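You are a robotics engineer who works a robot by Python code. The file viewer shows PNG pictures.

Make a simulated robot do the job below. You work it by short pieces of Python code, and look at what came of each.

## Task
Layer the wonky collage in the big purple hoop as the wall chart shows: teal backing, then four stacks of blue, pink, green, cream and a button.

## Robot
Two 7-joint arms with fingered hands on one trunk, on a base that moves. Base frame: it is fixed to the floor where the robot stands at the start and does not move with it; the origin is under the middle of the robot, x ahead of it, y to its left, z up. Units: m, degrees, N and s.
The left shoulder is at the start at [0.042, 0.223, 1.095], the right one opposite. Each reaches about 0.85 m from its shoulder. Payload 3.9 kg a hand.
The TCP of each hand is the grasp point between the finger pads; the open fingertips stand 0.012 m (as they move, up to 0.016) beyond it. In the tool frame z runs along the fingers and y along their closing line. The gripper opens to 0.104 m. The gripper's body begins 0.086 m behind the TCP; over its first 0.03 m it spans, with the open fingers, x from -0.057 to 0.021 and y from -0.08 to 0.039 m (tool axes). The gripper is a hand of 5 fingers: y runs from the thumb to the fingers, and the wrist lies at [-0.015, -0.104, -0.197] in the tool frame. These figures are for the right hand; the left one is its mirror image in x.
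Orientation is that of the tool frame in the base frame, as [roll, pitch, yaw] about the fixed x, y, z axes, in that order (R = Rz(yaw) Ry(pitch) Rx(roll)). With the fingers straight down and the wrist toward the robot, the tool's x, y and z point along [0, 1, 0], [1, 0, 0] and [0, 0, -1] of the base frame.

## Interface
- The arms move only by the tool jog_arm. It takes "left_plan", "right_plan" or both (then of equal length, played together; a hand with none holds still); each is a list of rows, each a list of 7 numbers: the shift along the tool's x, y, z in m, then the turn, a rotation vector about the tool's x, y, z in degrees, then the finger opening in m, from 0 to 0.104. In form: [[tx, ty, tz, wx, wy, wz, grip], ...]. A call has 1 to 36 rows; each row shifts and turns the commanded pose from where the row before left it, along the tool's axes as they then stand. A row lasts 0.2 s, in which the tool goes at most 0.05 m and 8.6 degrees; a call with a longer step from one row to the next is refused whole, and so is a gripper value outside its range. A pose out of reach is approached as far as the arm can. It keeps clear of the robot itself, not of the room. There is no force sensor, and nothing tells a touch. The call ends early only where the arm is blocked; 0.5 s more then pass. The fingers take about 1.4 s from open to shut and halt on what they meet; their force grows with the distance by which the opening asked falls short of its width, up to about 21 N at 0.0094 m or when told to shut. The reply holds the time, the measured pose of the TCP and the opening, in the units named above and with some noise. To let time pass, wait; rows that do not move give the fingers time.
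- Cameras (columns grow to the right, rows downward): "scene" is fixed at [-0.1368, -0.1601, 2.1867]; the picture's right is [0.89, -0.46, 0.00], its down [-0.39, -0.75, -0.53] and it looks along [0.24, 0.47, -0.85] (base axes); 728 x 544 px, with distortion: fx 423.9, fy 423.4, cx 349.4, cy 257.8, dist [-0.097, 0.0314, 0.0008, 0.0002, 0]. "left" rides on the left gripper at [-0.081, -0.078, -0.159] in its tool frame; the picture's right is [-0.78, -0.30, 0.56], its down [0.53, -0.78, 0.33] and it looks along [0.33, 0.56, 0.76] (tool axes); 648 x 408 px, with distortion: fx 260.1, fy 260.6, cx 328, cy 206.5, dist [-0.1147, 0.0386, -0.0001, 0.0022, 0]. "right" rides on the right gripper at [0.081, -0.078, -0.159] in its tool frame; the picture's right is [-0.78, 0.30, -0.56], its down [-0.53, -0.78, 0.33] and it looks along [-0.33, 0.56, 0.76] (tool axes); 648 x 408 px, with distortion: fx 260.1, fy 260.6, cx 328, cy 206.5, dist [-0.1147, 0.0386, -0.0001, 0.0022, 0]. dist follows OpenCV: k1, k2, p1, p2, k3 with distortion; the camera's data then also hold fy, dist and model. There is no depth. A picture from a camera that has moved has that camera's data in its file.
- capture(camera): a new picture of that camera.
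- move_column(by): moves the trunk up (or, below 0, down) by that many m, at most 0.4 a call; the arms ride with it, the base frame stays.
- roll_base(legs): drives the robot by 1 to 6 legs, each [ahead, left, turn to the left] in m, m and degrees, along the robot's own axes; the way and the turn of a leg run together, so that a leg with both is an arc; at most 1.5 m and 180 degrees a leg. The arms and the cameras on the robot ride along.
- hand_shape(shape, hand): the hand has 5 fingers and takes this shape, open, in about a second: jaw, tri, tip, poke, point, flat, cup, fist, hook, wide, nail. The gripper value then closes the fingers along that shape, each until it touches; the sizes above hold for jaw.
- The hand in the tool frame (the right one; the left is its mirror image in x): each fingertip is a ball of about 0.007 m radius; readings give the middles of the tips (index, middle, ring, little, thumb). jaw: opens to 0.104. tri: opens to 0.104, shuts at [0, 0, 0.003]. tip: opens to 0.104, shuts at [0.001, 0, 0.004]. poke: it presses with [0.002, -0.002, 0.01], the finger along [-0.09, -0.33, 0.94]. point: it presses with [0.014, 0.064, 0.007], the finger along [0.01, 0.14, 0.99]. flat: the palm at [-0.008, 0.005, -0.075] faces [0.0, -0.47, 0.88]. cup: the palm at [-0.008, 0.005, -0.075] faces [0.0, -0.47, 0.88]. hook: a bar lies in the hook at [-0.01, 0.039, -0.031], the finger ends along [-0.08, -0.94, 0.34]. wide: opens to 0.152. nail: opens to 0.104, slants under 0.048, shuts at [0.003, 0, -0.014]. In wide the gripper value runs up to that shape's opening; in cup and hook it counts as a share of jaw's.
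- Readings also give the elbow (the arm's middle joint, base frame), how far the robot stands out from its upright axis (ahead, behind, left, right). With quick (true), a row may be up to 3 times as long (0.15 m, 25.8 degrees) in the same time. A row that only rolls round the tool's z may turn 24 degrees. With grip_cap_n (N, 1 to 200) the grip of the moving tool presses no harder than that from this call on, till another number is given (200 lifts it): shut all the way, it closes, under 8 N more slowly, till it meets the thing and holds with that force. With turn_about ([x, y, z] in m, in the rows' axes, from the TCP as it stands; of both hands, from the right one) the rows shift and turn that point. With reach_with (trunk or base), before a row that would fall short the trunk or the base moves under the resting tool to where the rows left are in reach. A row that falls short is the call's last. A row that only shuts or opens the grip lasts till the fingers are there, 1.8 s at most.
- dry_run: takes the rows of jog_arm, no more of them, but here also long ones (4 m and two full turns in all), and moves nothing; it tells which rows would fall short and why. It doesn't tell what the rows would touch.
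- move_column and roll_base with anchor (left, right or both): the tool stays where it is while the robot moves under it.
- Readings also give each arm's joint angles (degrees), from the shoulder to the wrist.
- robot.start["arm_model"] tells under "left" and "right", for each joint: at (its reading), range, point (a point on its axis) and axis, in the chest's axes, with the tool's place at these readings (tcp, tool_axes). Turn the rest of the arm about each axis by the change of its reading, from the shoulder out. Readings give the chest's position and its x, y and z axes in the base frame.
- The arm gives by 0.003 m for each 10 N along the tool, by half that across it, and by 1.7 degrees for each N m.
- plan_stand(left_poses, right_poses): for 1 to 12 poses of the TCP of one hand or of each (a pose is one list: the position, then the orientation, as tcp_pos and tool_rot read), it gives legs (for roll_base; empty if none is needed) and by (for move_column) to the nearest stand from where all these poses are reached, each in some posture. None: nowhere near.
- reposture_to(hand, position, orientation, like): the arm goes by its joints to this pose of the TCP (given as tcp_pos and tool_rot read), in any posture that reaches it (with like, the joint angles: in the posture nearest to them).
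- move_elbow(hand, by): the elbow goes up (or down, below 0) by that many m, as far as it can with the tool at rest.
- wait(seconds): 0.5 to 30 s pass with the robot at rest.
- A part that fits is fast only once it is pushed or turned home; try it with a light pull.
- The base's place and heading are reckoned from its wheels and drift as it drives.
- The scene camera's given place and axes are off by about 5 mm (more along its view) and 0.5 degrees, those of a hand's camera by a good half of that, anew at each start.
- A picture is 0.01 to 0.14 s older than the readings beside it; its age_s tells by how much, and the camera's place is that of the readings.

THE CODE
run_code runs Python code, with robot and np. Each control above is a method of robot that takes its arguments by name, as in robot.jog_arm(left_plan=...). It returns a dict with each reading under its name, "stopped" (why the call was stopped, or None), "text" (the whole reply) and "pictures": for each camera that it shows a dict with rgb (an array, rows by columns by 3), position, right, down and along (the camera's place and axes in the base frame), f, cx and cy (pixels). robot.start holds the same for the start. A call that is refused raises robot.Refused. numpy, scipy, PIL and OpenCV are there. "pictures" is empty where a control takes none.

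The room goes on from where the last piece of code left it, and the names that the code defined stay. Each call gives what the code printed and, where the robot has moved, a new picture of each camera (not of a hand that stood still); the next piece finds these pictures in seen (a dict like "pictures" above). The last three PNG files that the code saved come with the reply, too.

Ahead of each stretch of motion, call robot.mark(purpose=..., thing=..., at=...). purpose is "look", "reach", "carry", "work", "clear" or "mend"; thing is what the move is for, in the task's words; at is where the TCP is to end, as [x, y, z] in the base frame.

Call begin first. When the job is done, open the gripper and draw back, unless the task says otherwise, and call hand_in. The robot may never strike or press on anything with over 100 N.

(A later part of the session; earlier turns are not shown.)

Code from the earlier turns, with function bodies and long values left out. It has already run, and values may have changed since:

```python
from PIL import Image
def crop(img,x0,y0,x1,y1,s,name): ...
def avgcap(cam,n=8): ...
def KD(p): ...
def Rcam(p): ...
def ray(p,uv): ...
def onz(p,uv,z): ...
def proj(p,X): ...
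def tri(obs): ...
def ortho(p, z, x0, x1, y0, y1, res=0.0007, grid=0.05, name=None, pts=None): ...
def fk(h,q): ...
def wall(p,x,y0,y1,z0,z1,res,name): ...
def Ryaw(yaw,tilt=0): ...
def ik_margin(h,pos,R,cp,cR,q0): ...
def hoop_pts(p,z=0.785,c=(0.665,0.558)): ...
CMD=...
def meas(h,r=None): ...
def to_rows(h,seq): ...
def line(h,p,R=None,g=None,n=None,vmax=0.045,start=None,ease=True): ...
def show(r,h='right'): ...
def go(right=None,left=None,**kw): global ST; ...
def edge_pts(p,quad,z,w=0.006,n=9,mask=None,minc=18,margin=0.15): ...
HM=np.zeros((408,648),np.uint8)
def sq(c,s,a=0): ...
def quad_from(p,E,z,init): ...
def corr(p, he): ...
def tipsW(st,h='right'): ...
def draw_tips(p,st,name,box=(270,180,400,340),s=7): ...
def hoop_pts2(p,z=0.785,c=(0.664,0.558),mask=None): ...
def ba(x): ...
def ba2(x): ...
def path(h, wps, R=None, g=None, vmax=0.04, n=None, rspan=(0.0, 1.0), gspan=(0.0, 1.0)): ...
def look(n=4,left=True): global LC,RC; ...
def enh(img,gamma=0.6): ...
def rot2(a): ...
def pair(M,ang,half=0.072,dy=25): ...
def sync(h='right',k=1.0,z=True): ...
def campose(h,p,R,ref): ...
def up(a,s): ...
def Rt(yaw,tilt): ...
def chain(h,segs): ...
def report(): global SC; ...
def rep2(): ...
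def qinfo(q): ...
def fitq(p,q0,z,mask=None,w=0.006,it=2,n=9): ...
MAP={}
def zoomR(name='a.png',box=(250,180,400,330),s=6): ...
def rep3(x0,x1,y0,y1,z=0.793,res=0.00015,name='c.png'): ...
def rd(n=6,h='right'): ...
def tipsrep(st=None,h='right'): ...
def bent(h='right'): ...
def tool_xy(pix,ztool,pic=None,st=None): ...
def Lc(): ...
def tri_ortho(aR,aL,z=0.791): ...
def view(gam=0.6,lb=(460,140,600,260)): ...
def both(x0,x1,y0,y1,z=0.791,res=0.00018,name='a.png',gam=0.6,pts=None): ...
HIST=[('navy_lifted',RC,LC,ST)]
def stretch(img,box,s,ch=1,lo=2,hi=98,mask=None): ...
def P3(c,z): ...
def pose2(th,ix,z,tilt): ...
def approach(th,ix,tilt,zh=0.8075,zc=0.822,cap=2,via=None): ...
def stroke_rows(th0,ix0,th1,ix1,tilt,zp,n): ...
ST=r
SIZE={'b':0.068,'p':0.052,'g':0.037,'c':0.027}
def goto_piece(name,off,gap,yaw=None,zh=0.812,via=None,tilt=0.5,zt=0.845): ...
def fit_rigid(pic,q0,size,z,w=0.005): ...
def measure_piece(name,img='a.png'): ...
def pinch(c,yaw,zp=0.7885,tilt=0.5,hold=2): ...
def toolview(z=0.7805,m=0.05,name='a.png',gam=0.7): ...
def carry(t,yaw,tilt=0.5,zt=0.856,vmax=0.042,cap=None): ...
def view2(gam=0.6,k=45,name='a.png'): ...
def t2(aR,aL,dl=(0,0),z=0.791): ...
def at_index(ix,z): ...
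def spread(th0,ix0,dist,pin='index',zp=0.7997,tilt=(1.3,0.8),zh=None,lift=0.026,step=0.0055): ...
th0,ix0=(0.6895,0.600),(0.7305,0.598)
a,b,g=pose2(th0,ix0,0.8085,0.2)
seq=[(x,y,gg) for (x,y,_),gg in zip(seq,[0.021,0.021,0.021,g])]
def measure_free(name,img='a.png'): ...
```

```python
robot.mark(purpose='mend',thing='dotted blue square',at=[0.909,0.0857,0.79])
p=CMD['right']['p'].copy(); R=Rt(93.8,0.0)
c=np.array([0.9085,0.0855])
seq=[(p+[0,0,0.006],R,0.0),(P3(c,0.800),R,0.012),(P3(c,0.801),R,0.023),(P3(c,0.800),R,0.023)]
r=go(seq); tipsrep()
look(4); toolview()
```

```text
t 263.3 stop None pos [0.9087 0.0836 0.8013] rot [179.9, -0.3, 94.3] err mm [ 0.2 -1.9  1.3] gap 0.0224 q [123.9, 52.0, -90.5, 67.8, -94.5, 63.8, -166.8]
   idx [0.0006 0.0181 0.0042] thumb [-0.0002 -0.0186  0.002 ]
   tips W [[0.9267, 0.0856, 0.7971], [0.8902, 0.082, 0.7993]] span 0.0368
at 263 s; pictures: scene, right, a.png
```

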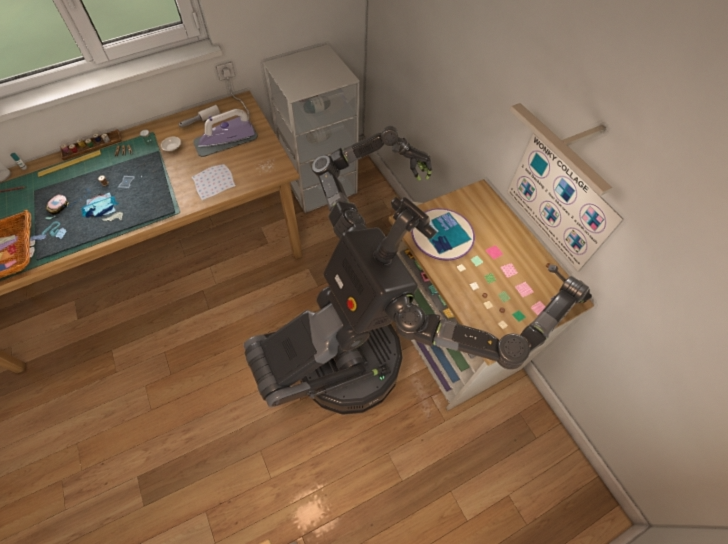

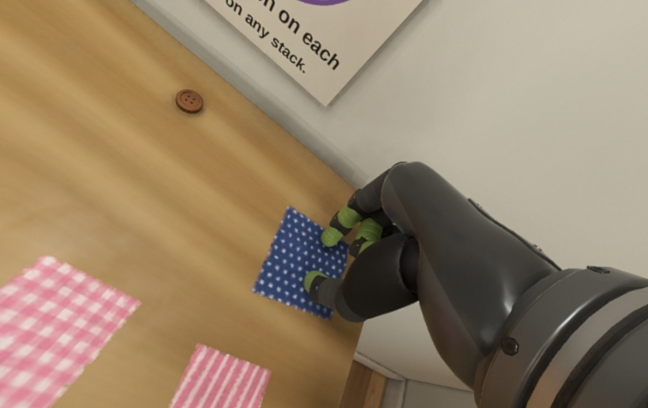

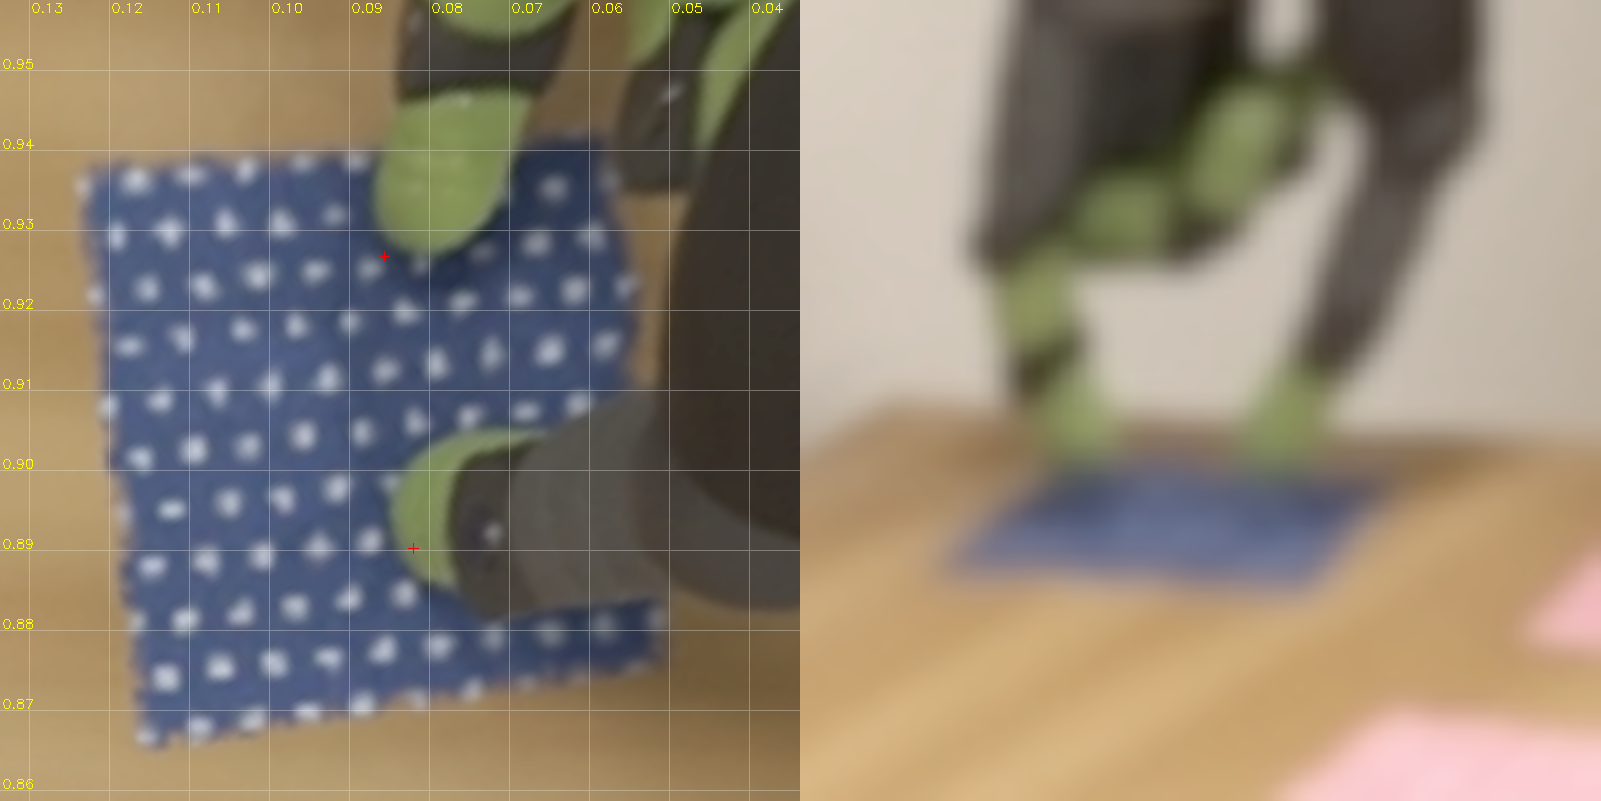

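```python
def tipdiff(st=None):
    F=np.array((st or ST)['right_fingertips']); return F[0][2]-F[4][2], F[0][1]-F[4][1]
def tilt_for(diff):
    d,s=tipdiff(); return float(np.degrees(np.arctan2(diff-d,s)))
def pinch(c,yaw,zp=0.7885,diff=0.0006,dtilt=-1.5,hold=2,cap=8):
    sync('right'); t0=tilt_for(diff); R=Rt(yaw,t0); g=CMD['right']['g']; print('   tilt',round(t0,1))
    z0=CMD['right']['p'][2]
    segs=([lambda: line('right',[c[0],c[1],0.797],R,g,n=2,ease=False)] if z0>0.805 else [lambda: line('right',[c[0],c[1],0.797],R,g,n=1,ease=False)])
    seq=chain('right',segs+[lambda: line('right',[c[0],c[1],zp],R,g,n=2,ease=False)])
    p=seq[-1][0]; seq+=[(p,R,g)]
    n=max(2,int(np.ceil(g/0.0065)))
    for i in range(1,n+1): seq.append((p,Rt(yaw,t0+dtilt*i/n),0.0))
    seq+=[seq[-1]]*hold
    r=go(seq,grip_cap_n=cap); tipsrep(); return r
r=pinch((0.912,0.0875),95)
look(2); bent(); look(4); HIST.append(('b4_pinched',RC,LC,ST)); toolview()
```

```text
tilt -2.5
t 265.8 stop None pos [0.9123 0.0893 0.7937] rot [176.0, -0.1, 95.0] err mm [0.3 1.8 5.2] gap 0.0 q [122.2, 53.9, -90.3, 71.6, -97.0, 58.7, -164.8]
   idx [0.0024 0.0036 0.004 ] thumb [-0.0018 -0.0078  0.0053]
   tips W [[0.9159, 0.092, 0.79], [0.9051, 0.0869, 0.7879]] span 0.0122
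   bent [[0.915, 0.093, 0.784], [0.906, 0.088, 0.783]] span 0.0103
at 267 s; pictures: scene, right, a.png
```

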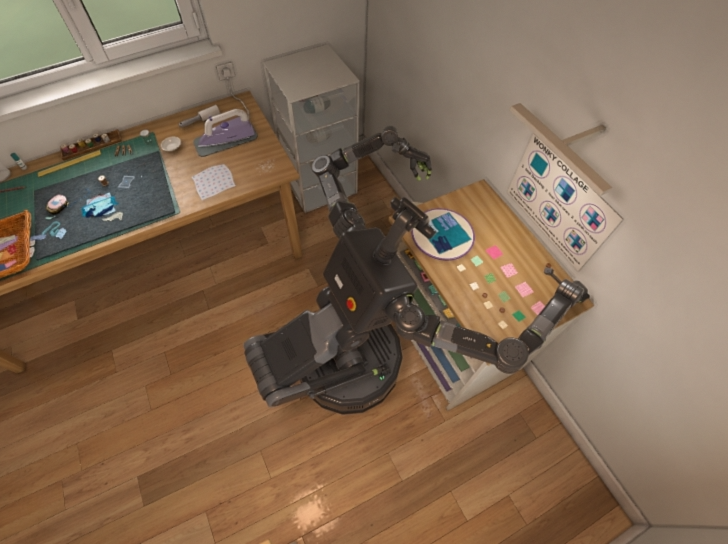

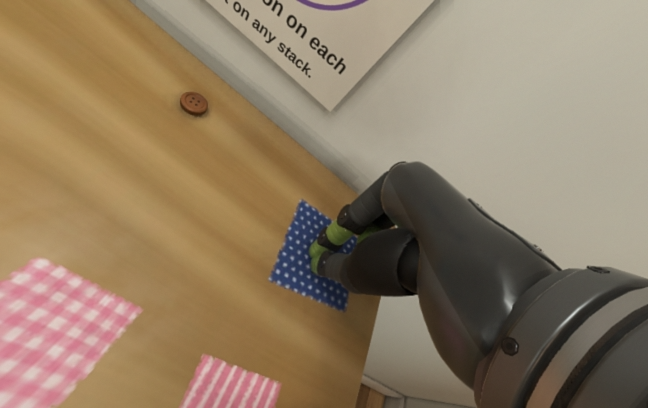

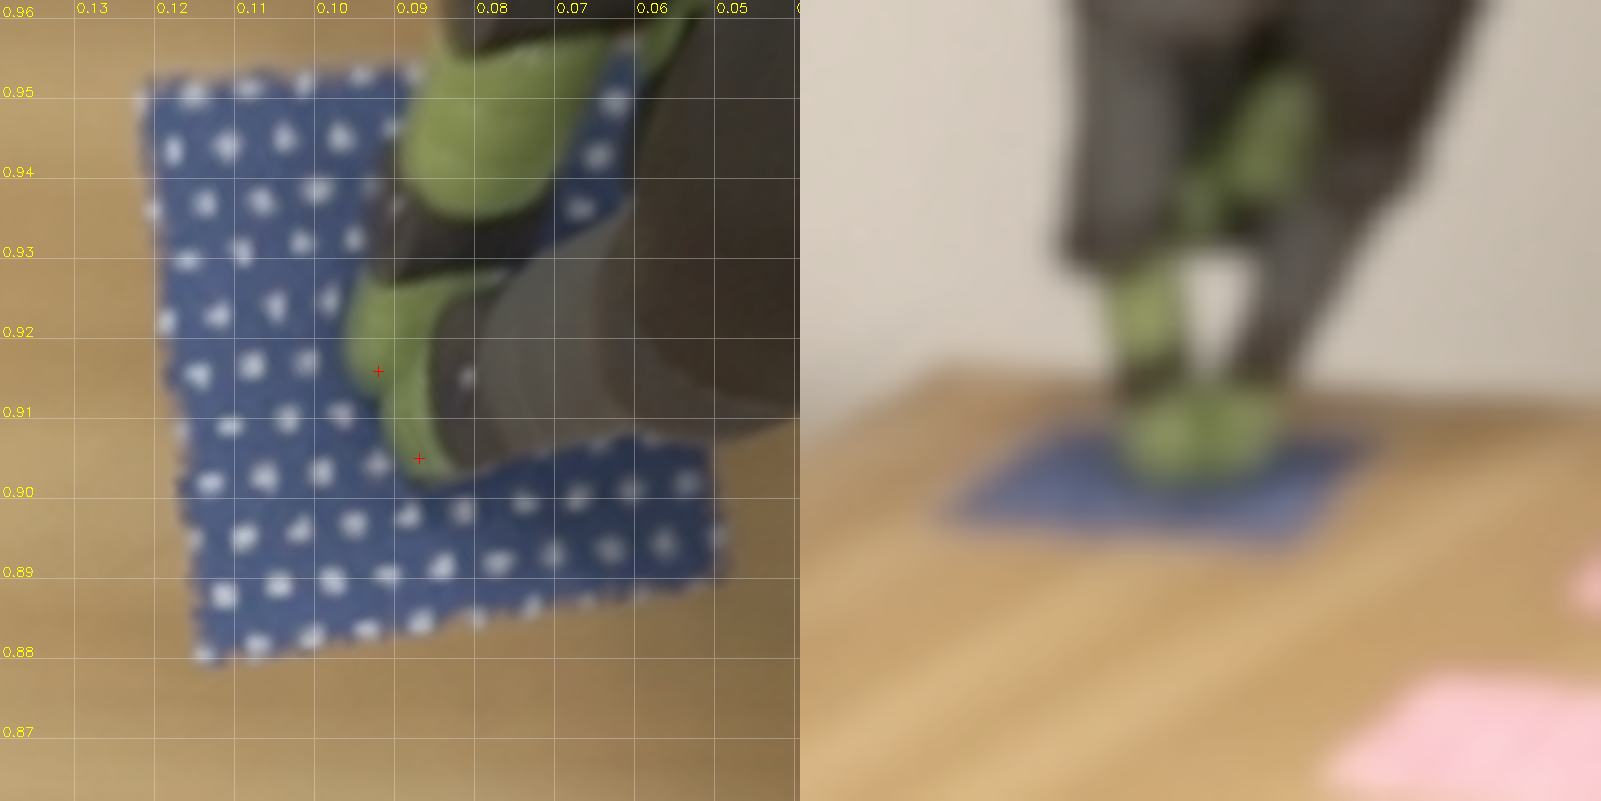

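```python
p=CMD['right']['p'].copy(); R0=CMD['right']['R']; R=Rt(95,0.4)
c=np.array([0.9258,0.0859])
robot.mark(purpose='mend',thing='dotted blue square',at=[c[0],c[1],0.79])
seq=[(p+[0,0,0.008],R0,0.0),(P3((p[:2]+c)/2,0.801),Rt(95,-1.5),0.014),(P3(c,0.801),R,0.024),(P3(c,0.799),R,0.024)]
r=go(seq); tipsrep()
look(4); toolview()
```

```text
t 268.8 stop None pos [0.9252 0.0859 0.7968] rot [-179.7, 0.1, 94.8] err mm [-0.6  0.  -2.2] gap 0.0247 q [122.9, 48.4, -89.8, 61.8, -93.6, 63.7, -170.3]
   idx [-0.0001  0.0185  0.0034] thumb [ 0.0001 -0.0201  0.0026]
   tips W [[0.9436, 0.0873, 0.7933], [0.9051, 0.0843, 0.7943]] span 0.0386
at 269 s; pictures: scene, right, a.png
```

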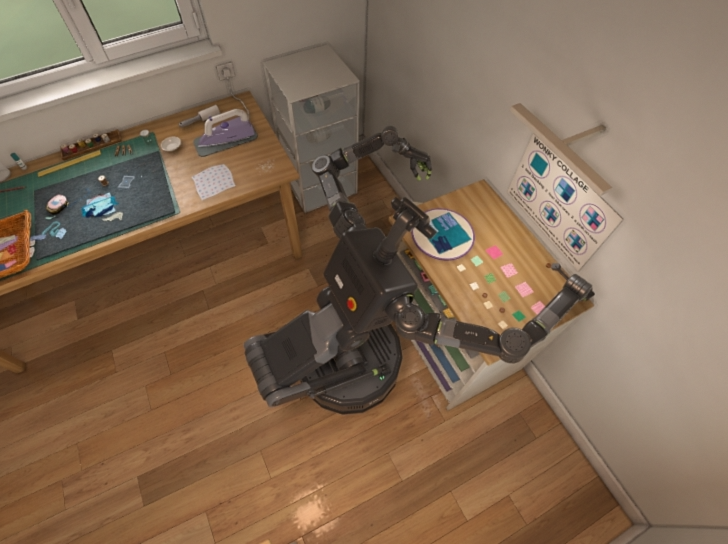

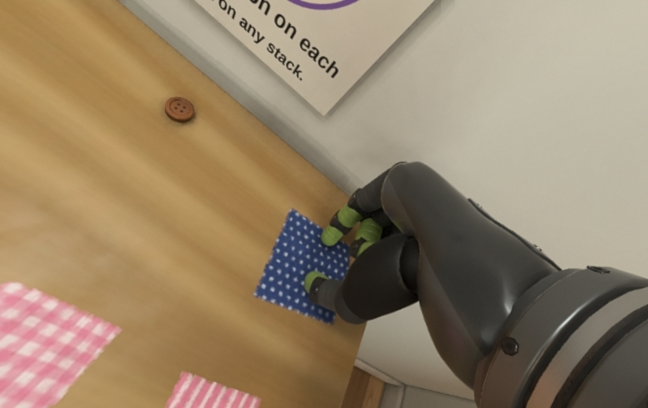

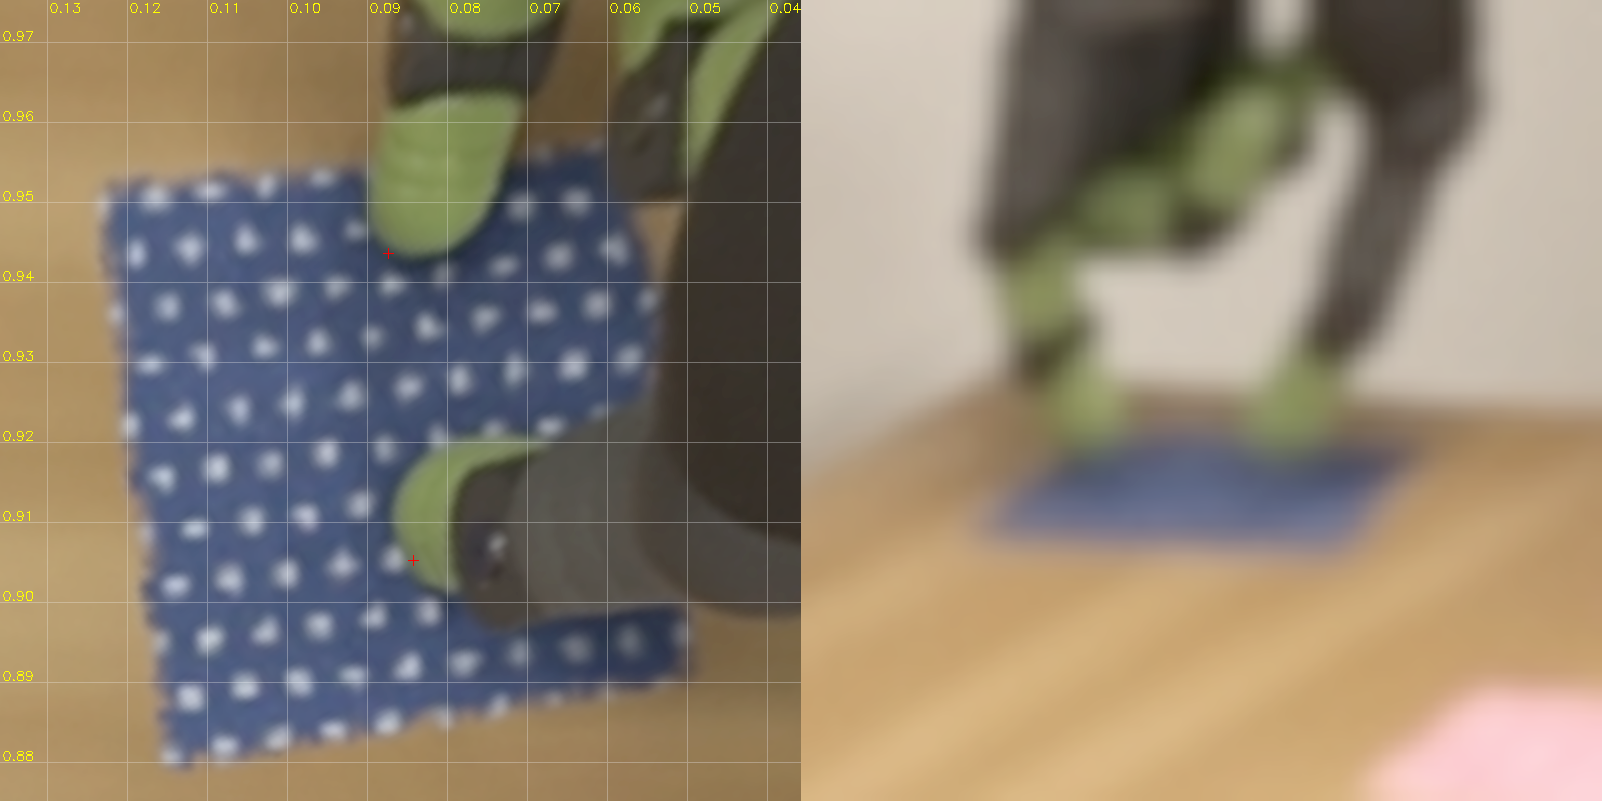

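```python
sync('right')
c=np.array([0.9262,0.086]); R=Rt(94.8,0.4); zp=0.7865
seq=[(P3(c,0.792),R,0.024),(P3(c,zp),R,0.024),(P3(c,zp),R,0.024)]
r=go(seq,grip_cap_n=12); tipsrep()
r=go([(P3(c,zp),R,0.014)]); tipsrep()
look(1); bent(); look(4); toolview()
```

```text
t 269.8 stop None pos [0.9273 0.0874 0.7919] rot [179.9, -0.1, 94.9] err mm [1.1 1.4 5.4] gap 0.0254 q [122.1, 48.3, -89.8, 61.8, -93.9, 62.5, -170.2]
   idx [-0.0002  0.018   0.0037] thumb [ 0.0001 -0.0201  0.0026]
   tips W [[0.9453, 0.0887, 0.7882], [0.9073, 0.0858, 0.7893]] span 0.0381
t 270.5 stop None pos [0.9279 0.0873 0.7906] rot [179.9, -0.1, 94.9] err mm [1.7 1.3 4.1] gap 0.0175 q [122.1, 48.3, -89.8, 61.8, -93.9, 62.5, -170.1]
   idx [0.0006 0.0117 0.0033] thumb [-0.0001 -0.0137  0.0023]
   tips W [[0.9395, 0.0889, 0.7873], [0.9143, 0.086, 0.7883]] span 0.0254
   bent [[0.933, 0.09, 0.787], [0.918, 0.088, 0.787]] span 0.0151
at 271 s; pictures: scene, right, a.png
```

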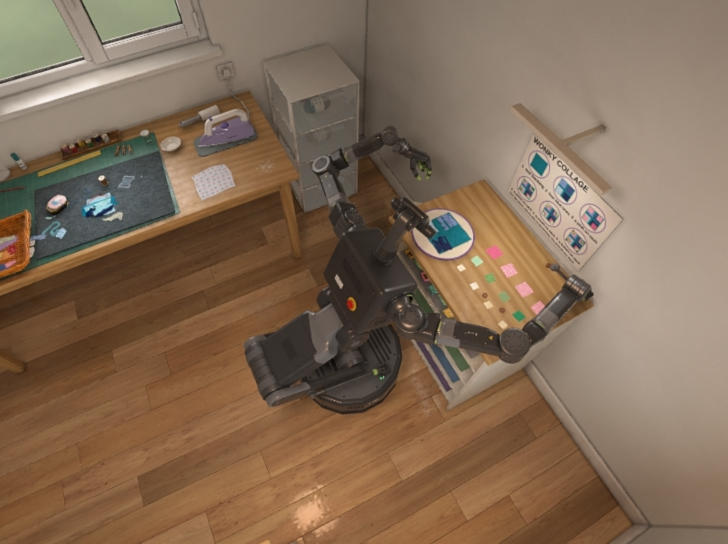

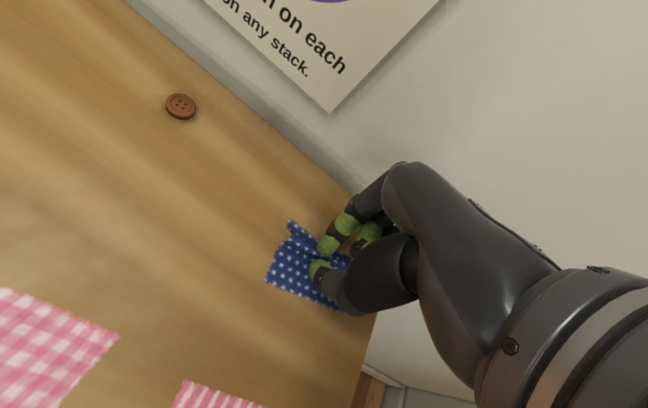

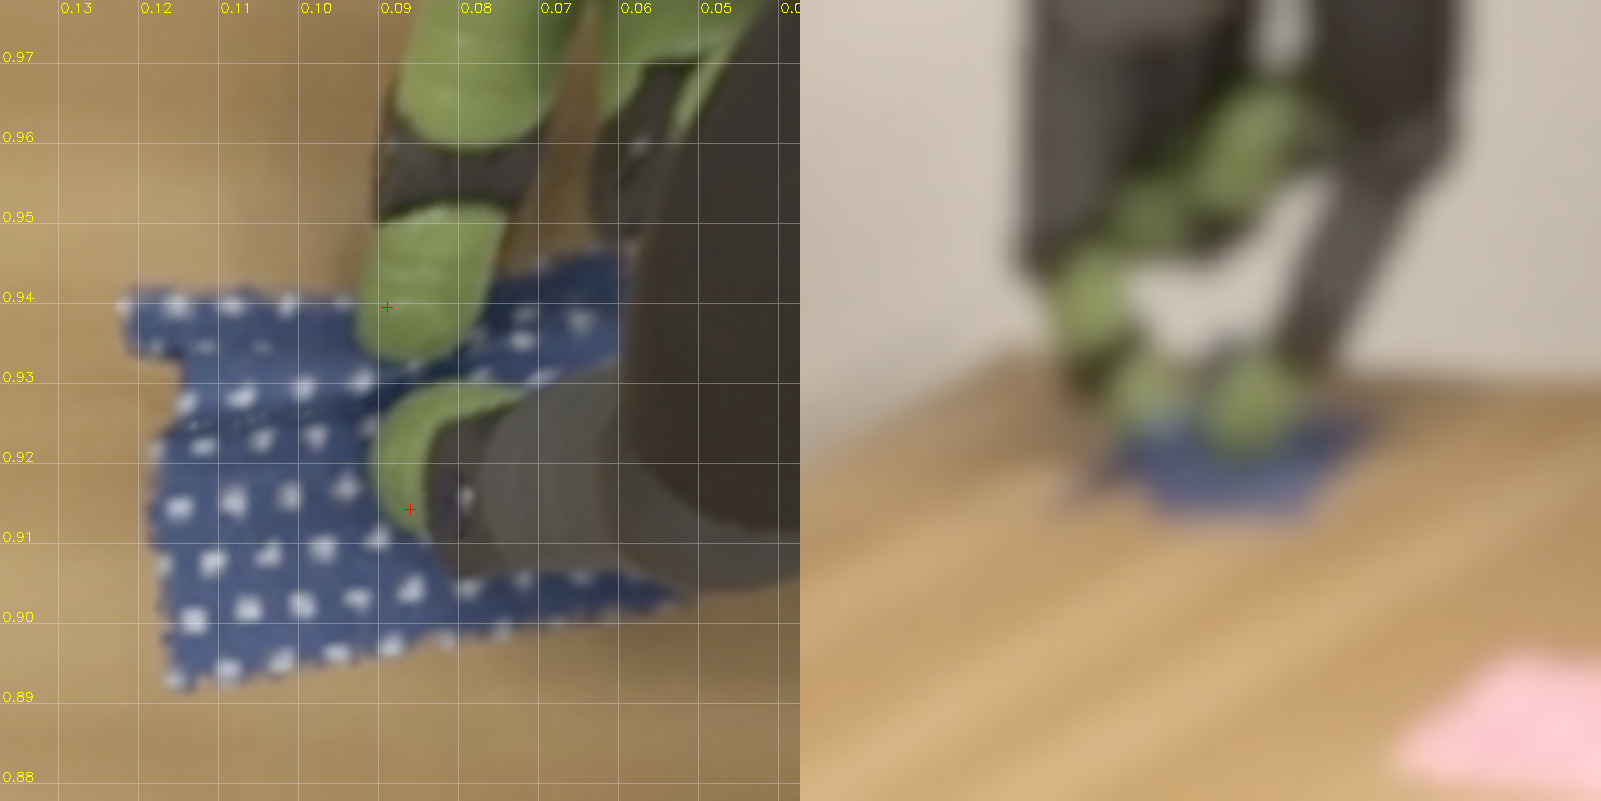

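```python
HIST.append(('b4_pinched',RC,LC,ST))
robot.mark(purpose='carry',thing='dotted blue square',at=[0.728,0.515,0.80])
p=CMD['right']['p'].copy(); R=CMD['right']['R']
r=go(line('right',[p[0]-0.006,p[1]+0.006,0.836],Rt(93,0.4),0.014,n=6)); tipsrep()
look(4); toolview(z=0.815)
```

```text
t 272.4 stop None pos [0.9197 0.0937 0.838 ] rot [-179.5, 0.1, 93.3] err mm [-0.5  1.7  2. ] gap 0.0118 q [127.4, 47.4, -90.5, 62.1, -93.7, 67.8, -167.5]
   idx [0.0011 0.0141 0.0038] thumb [ 0.     -0.0156  0.0037]
   tips W [[0.9337, 0.0956, 0.8341], [0.9041, 0.0928, 0.8344]] span 0.0297
at 272 s; pictures: scene, right, a.png
```

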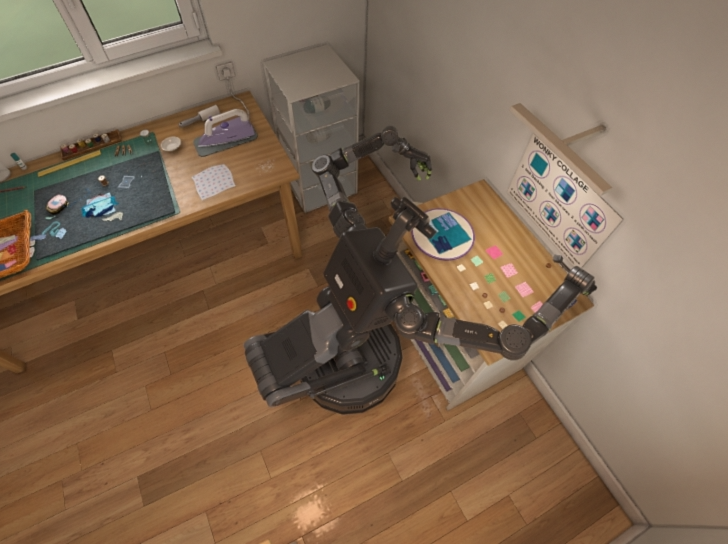

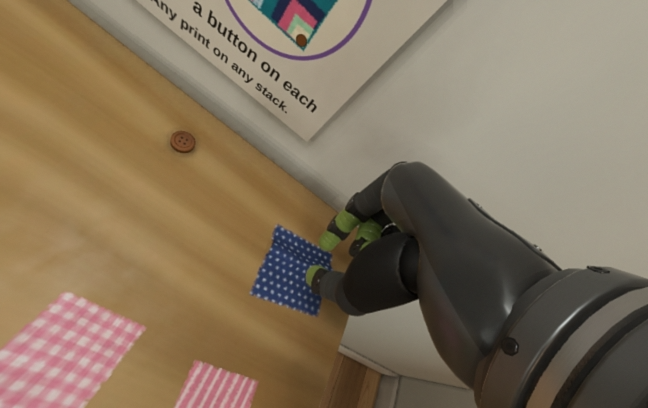

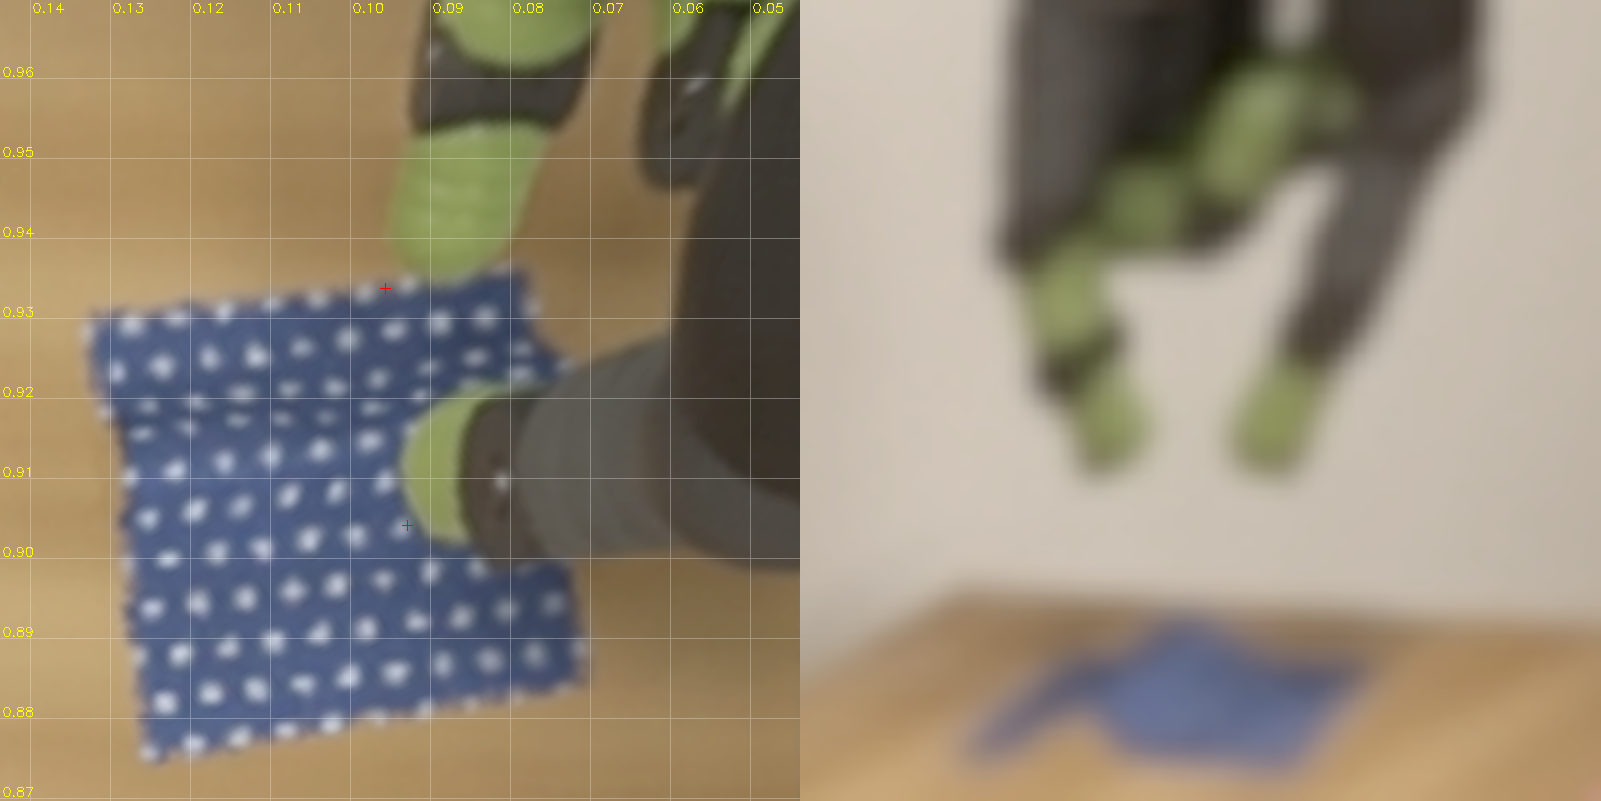

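```python
look(4); P=tipsW(ST)[[0,4]][:,:2]
Image.fromarray(enh(ortho(RC,0.7805,0.87,0.97,0.035,0.135,res=0.000125,grid=0.01,pts=P),0.7)).save('a.png')
```

```text
at 272 s; pictures: a.png
```

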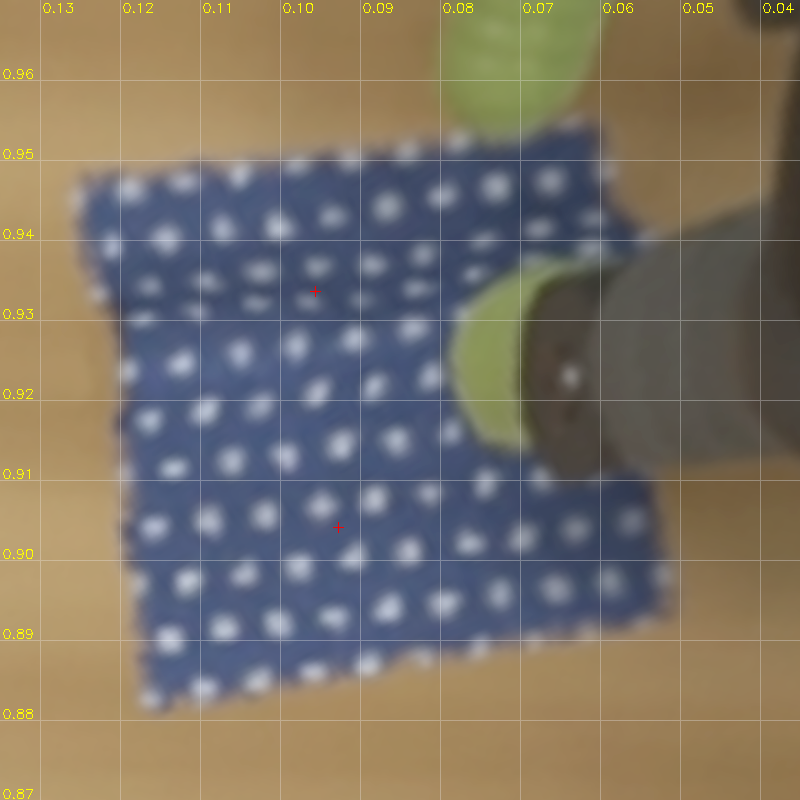

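```python
sync('right')
c=np.array([0.9262,0.0885]); R=Rt(94.8,0.4); zp=0.7870
robot.mark(purpose='mend',thing='dotted blue square',at=[c[0],c[1],0.79])
seq=line('right',P3(c,0.799),R,0.022,n=3); seq=[(a,b,0.022) for a,b,_ in seq]
seq+=[(P3(c,0.792),R,0.022),(P3(c,zp),R,0.022),(P3(c,zp),R,0.022),(P3(c,zp),R,0.012),(P3(c,zp),R,0.012)]
r=go(seq,grip_cap_n=12); tipsrep()
r=go([(P3(c,zp+0.001),R,0.0),(P3(c,zp+0.002),R,0.0),(P3(c,zp+0.002),R,0.0)],grip_cap_n=6); tipsrep()
look(1); bent(); look(4); toolview()
```

```text
t 274.8 stop None pos [0.9273 0.0896 0.7909] rot [-179.8, -0.4, 94.8] err mm [1.1 1.1 3.9] gap 0.013 q [121.8, 48.1, -90.1, 61.5, -93.4, 62.3, -170.0]
   idx [0.0023 0.0072 0.003 ] thumb [ 0.0004 -0.0065  0.0012]
   tips W [[0.9343, 0.0925, 0.7879], [0.9208, 0.0895, 0.7897]] span 0.0139
t 275.9 stop None pos [0.9269 0.0899 0.792 ] rot [-179.9, -0.4, 94.8] err mm [0.7 1.4 3. ] gap 0.0083 q [121.9, 48.1, -90.1, 61.7, -93.4, 62.4, -170.0]
   idx [0.0008 0.0071 0.003 ] thumb [ 0.0001 -0.0072  0.0019]
   tips W [[0.9339, 0.0913, 0.789], [0.9197, 0.0894, 0.7901]] span 0.0144
   bent [[0.934, 0.09, 0.785], [0.92, 0.088, 0.786]] span 0.0142
at 277 s; pictures: scene, right, a.png
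```

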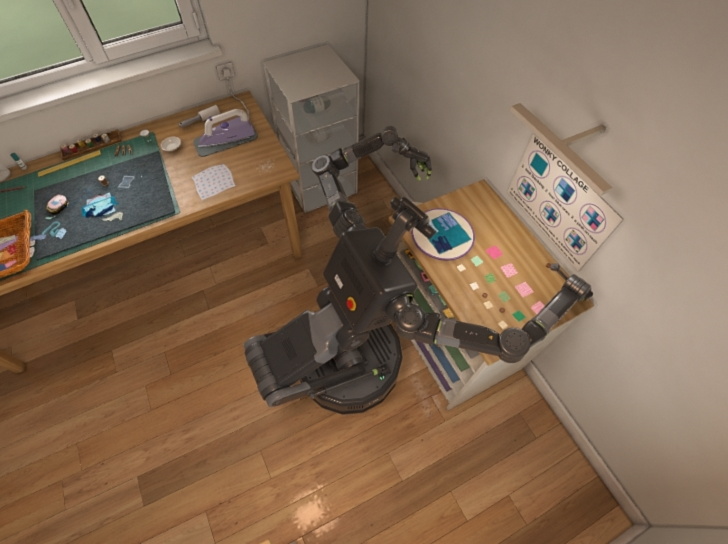

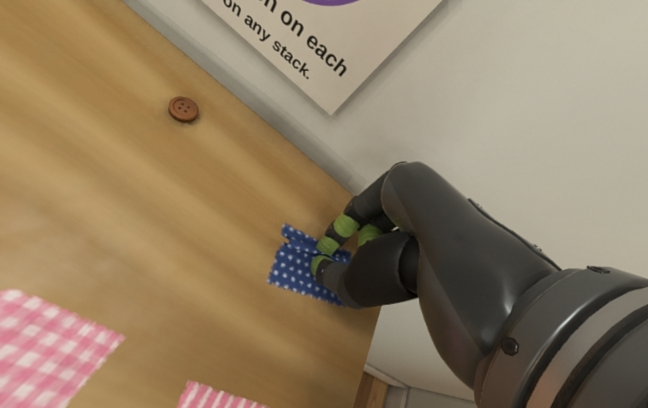

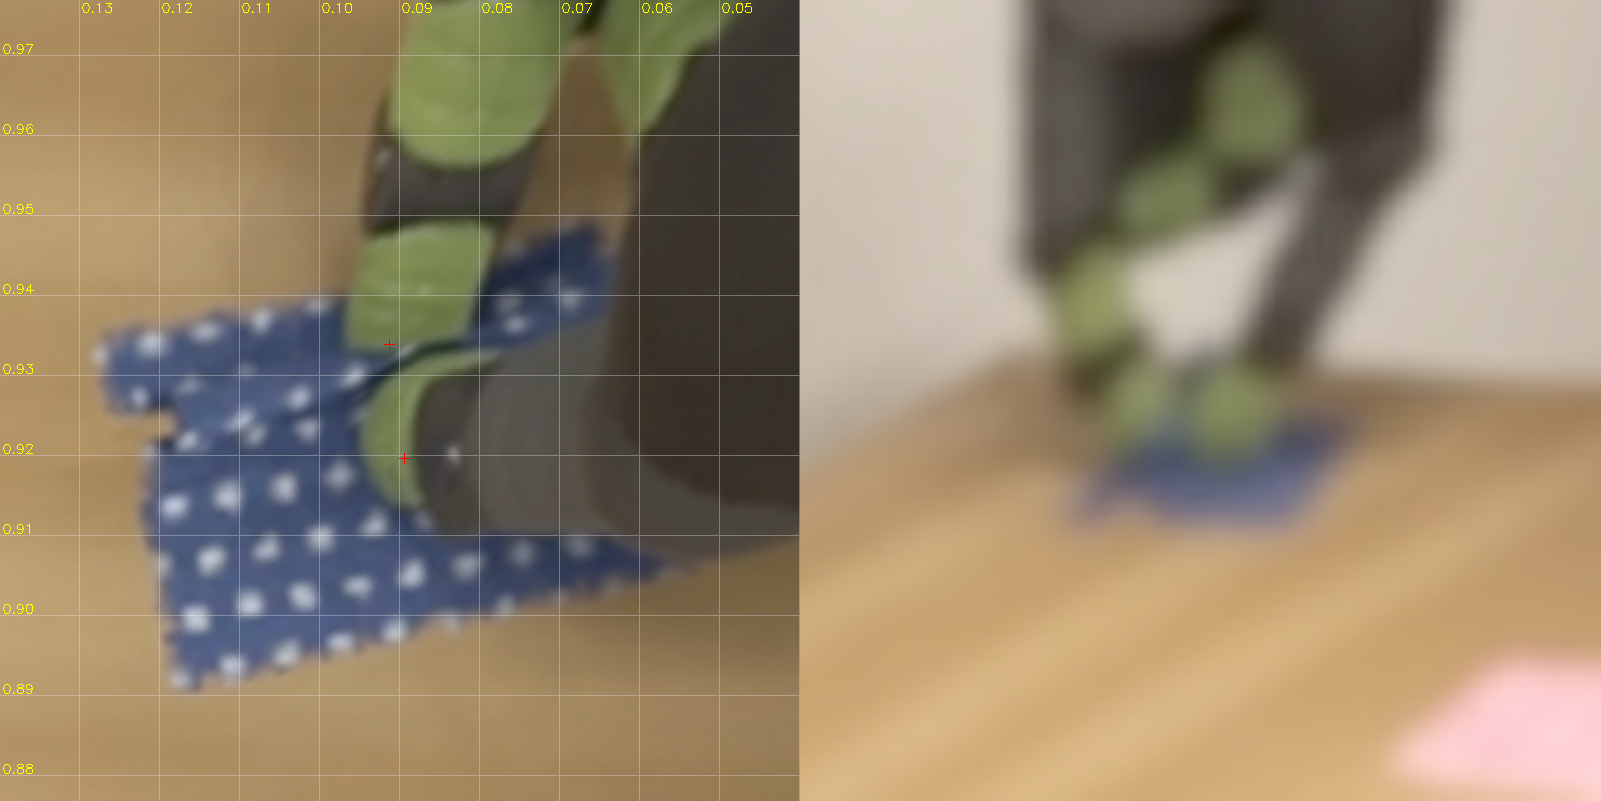

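```python
HIST.append(('b4_pinched',RC,LC,ST))
def lift_carry(t,yaw,tilt=0.5,zt=0.855,vmax=0.046,zl=0.815):
    p0=CMD['right']['p'].copy(); t=np.array(t,float); d=t[:2]-p0[:2]; L=np.linalg.norm(d); R0=CMD['right']['R']
    s1=[(np.r_[p0[:2],z],R0,0.0) for z in (0.796,0.804,zl)]
    keep=dict(CMD['right']); CMD['right']=dict(p=s1[-1][0],R=R0,g=0.0)
    wps=[np.r_[p0[:2]+d*min(0.1,0.012/L),zt-0.018],np.r_[p0[:2]+d*min(0.35,0.07/L),zt],np.r_[t[:2]-d*min(0.3,0.06/L),zt-0.002],t]
    s2=path('right',wps,R=Rt(yaw,tilt),g=0.0,vmax=vmax,rspan=(0.1,0.85)); CMD['right']=keep
    seq=s1+s2
    dr=robot.dry_run(right_plan=to_rows('right',seq))
    if 'every row is in reach' not in dr['text']: print(dr['text']); return None
    r=go(seq); tipsrep(); return r
robot.mark(purpose='carry',thing='dotted blue square',at=[0.732,0.513,0.80])
r=lift_carry([0.722,0.513,0.840],83)
look(3); view2(); both(0.66,0.77,0.45,0.58,res=0.00015,name='b.png')
```

```text
t 281.4 stop None pos [0.7239 0.5133 0.8381] rot [-179.5, 0.0, 83.1] err mm [ 1.9  0.3 -1.9] gap 0.0082 q [136.5, 9.9, -91.4, 99.7, -102.8, 92.6, -84.3]
   idx [0.0018 0.0068 0.0029] thumb [ 0.0001 -0.0072  0.0019]
   tips W [[0.7308, 0.5143, 0.8351], [0.7167, 0.5143, 0.8363]] span 0.0141
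at 282 s; pictures: scene, right, a.png, b.png
```

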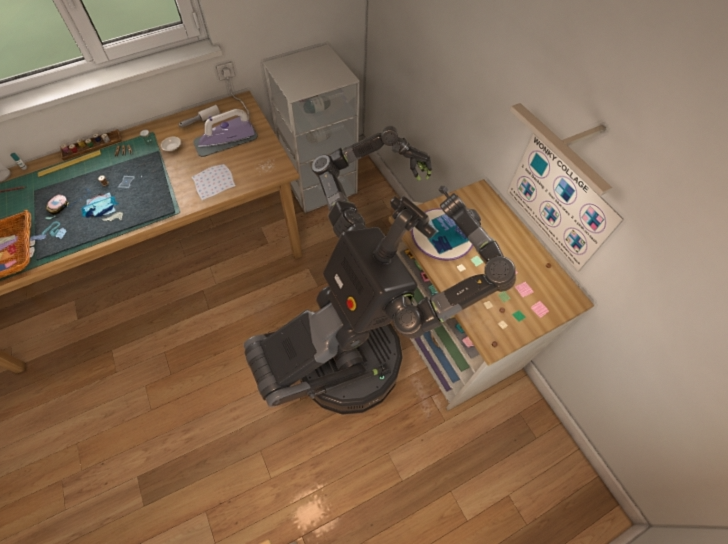

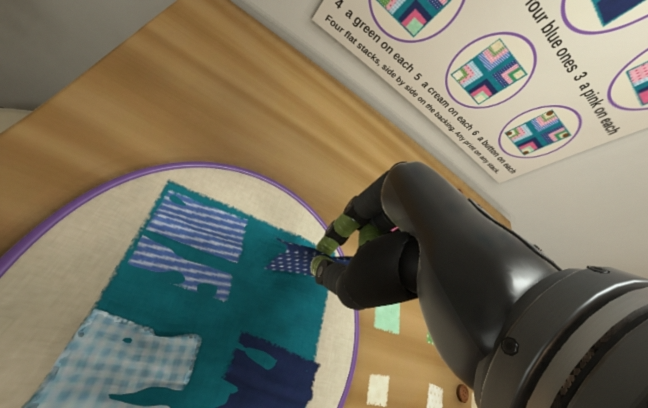

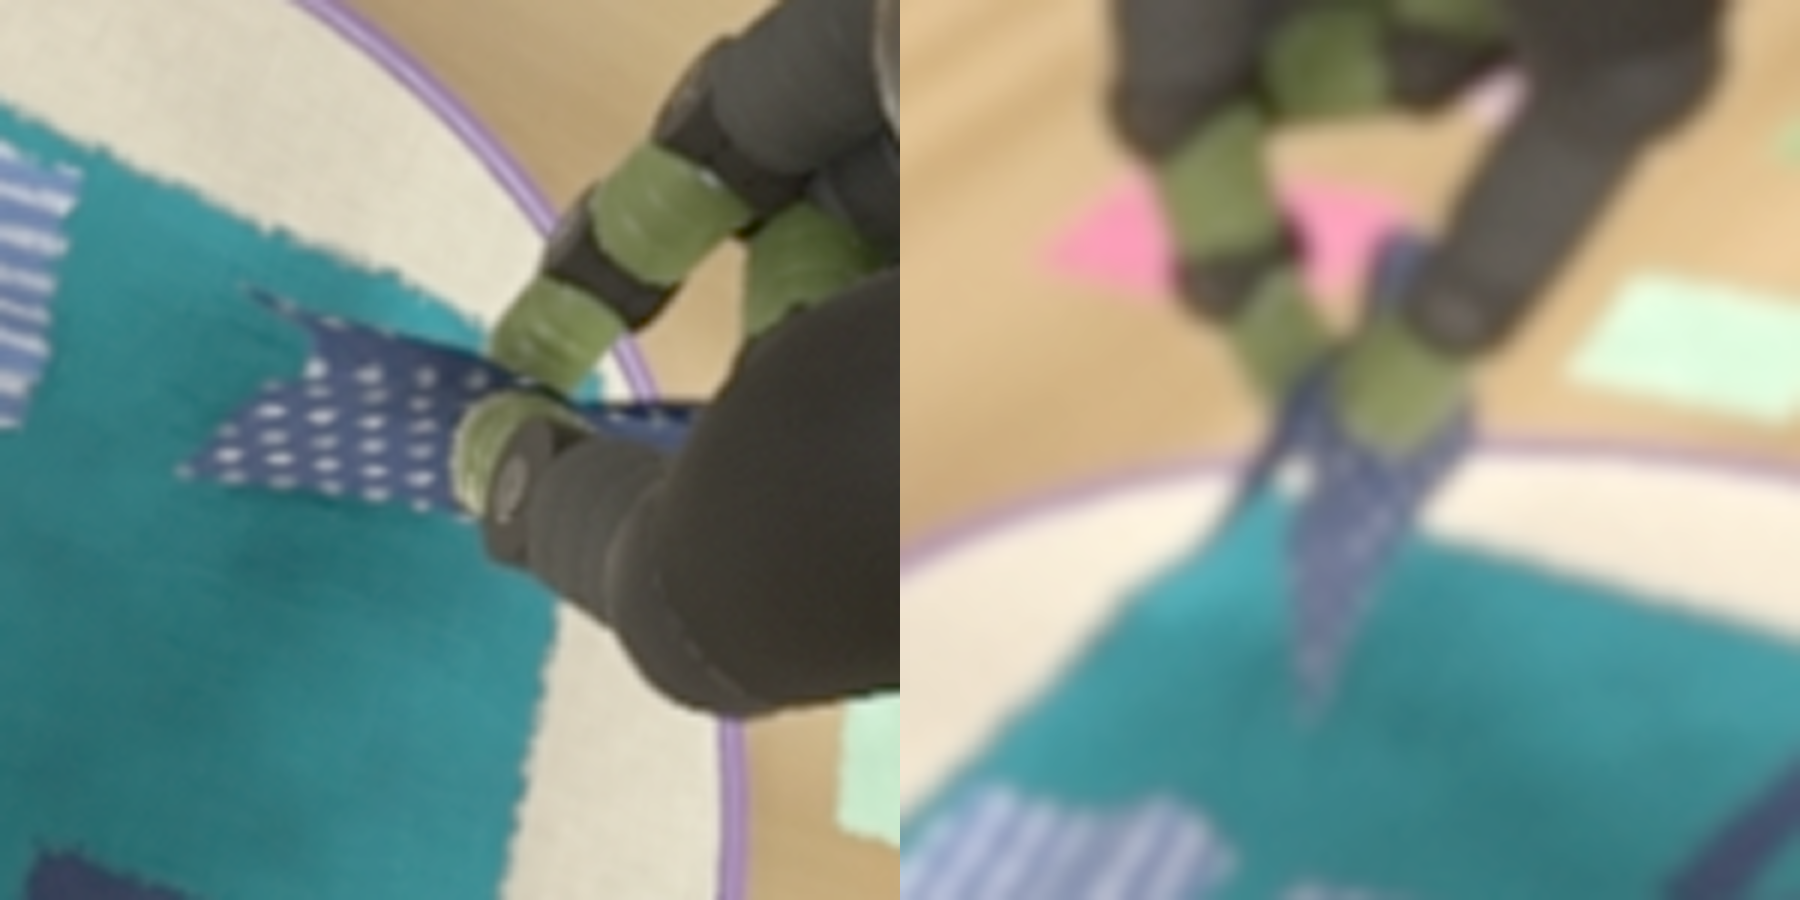

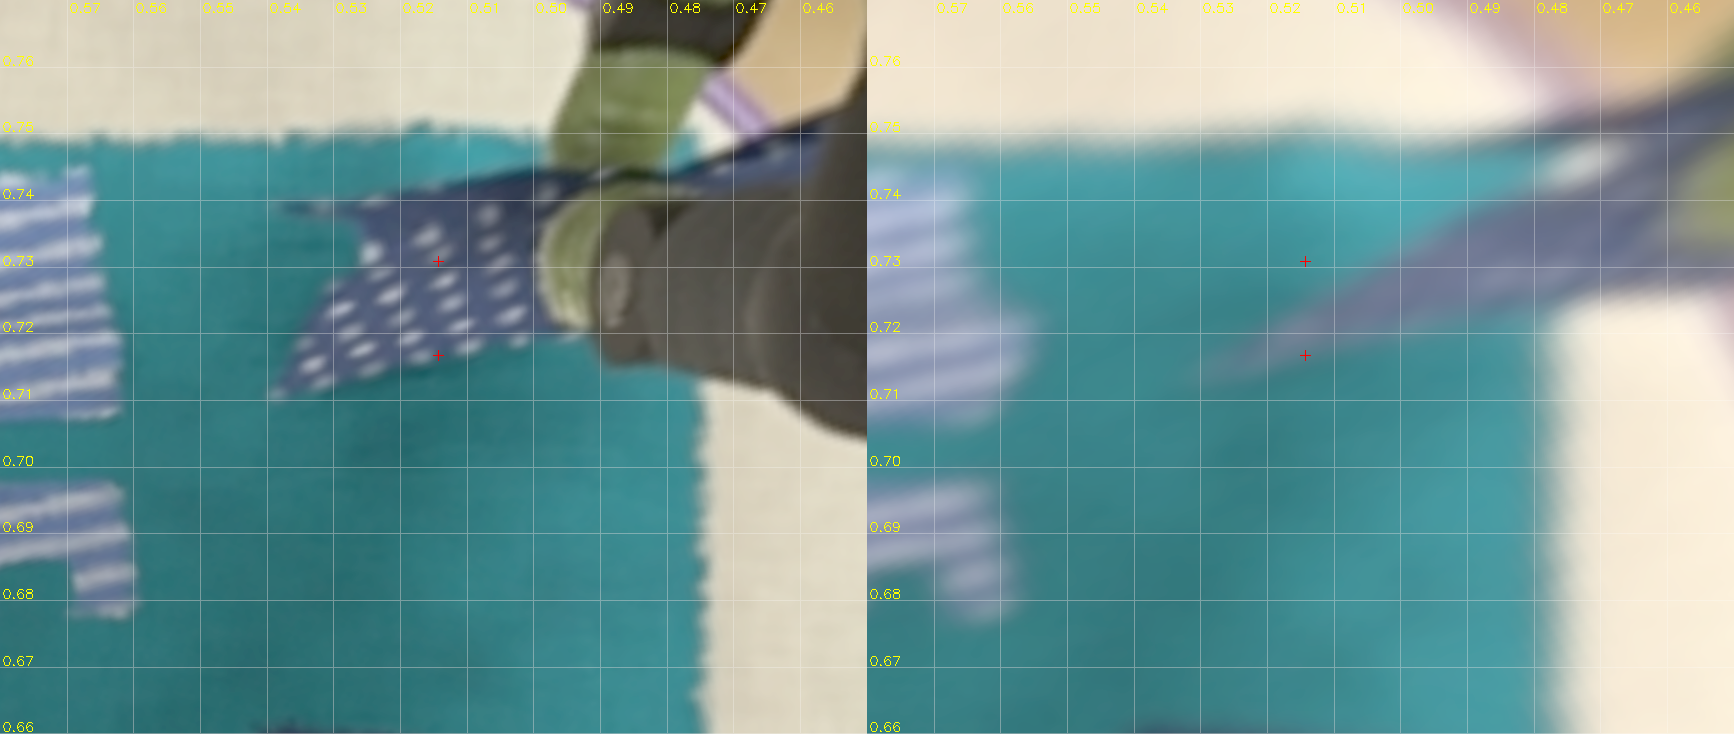

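```python
look(5)
both(0.66,0.77,0.45,0.58,z=0.791,res=0.0002,name='a.png')
view2(name='b.png')
sc=robot.capture(camera='scene')
print(type(sc), list(sc.keys())[:12])
```

```text
<class 'dict'> ['stopped', 'text', 'taken', 'pictures']
at 286 s; pictures: a.png, b.png
```

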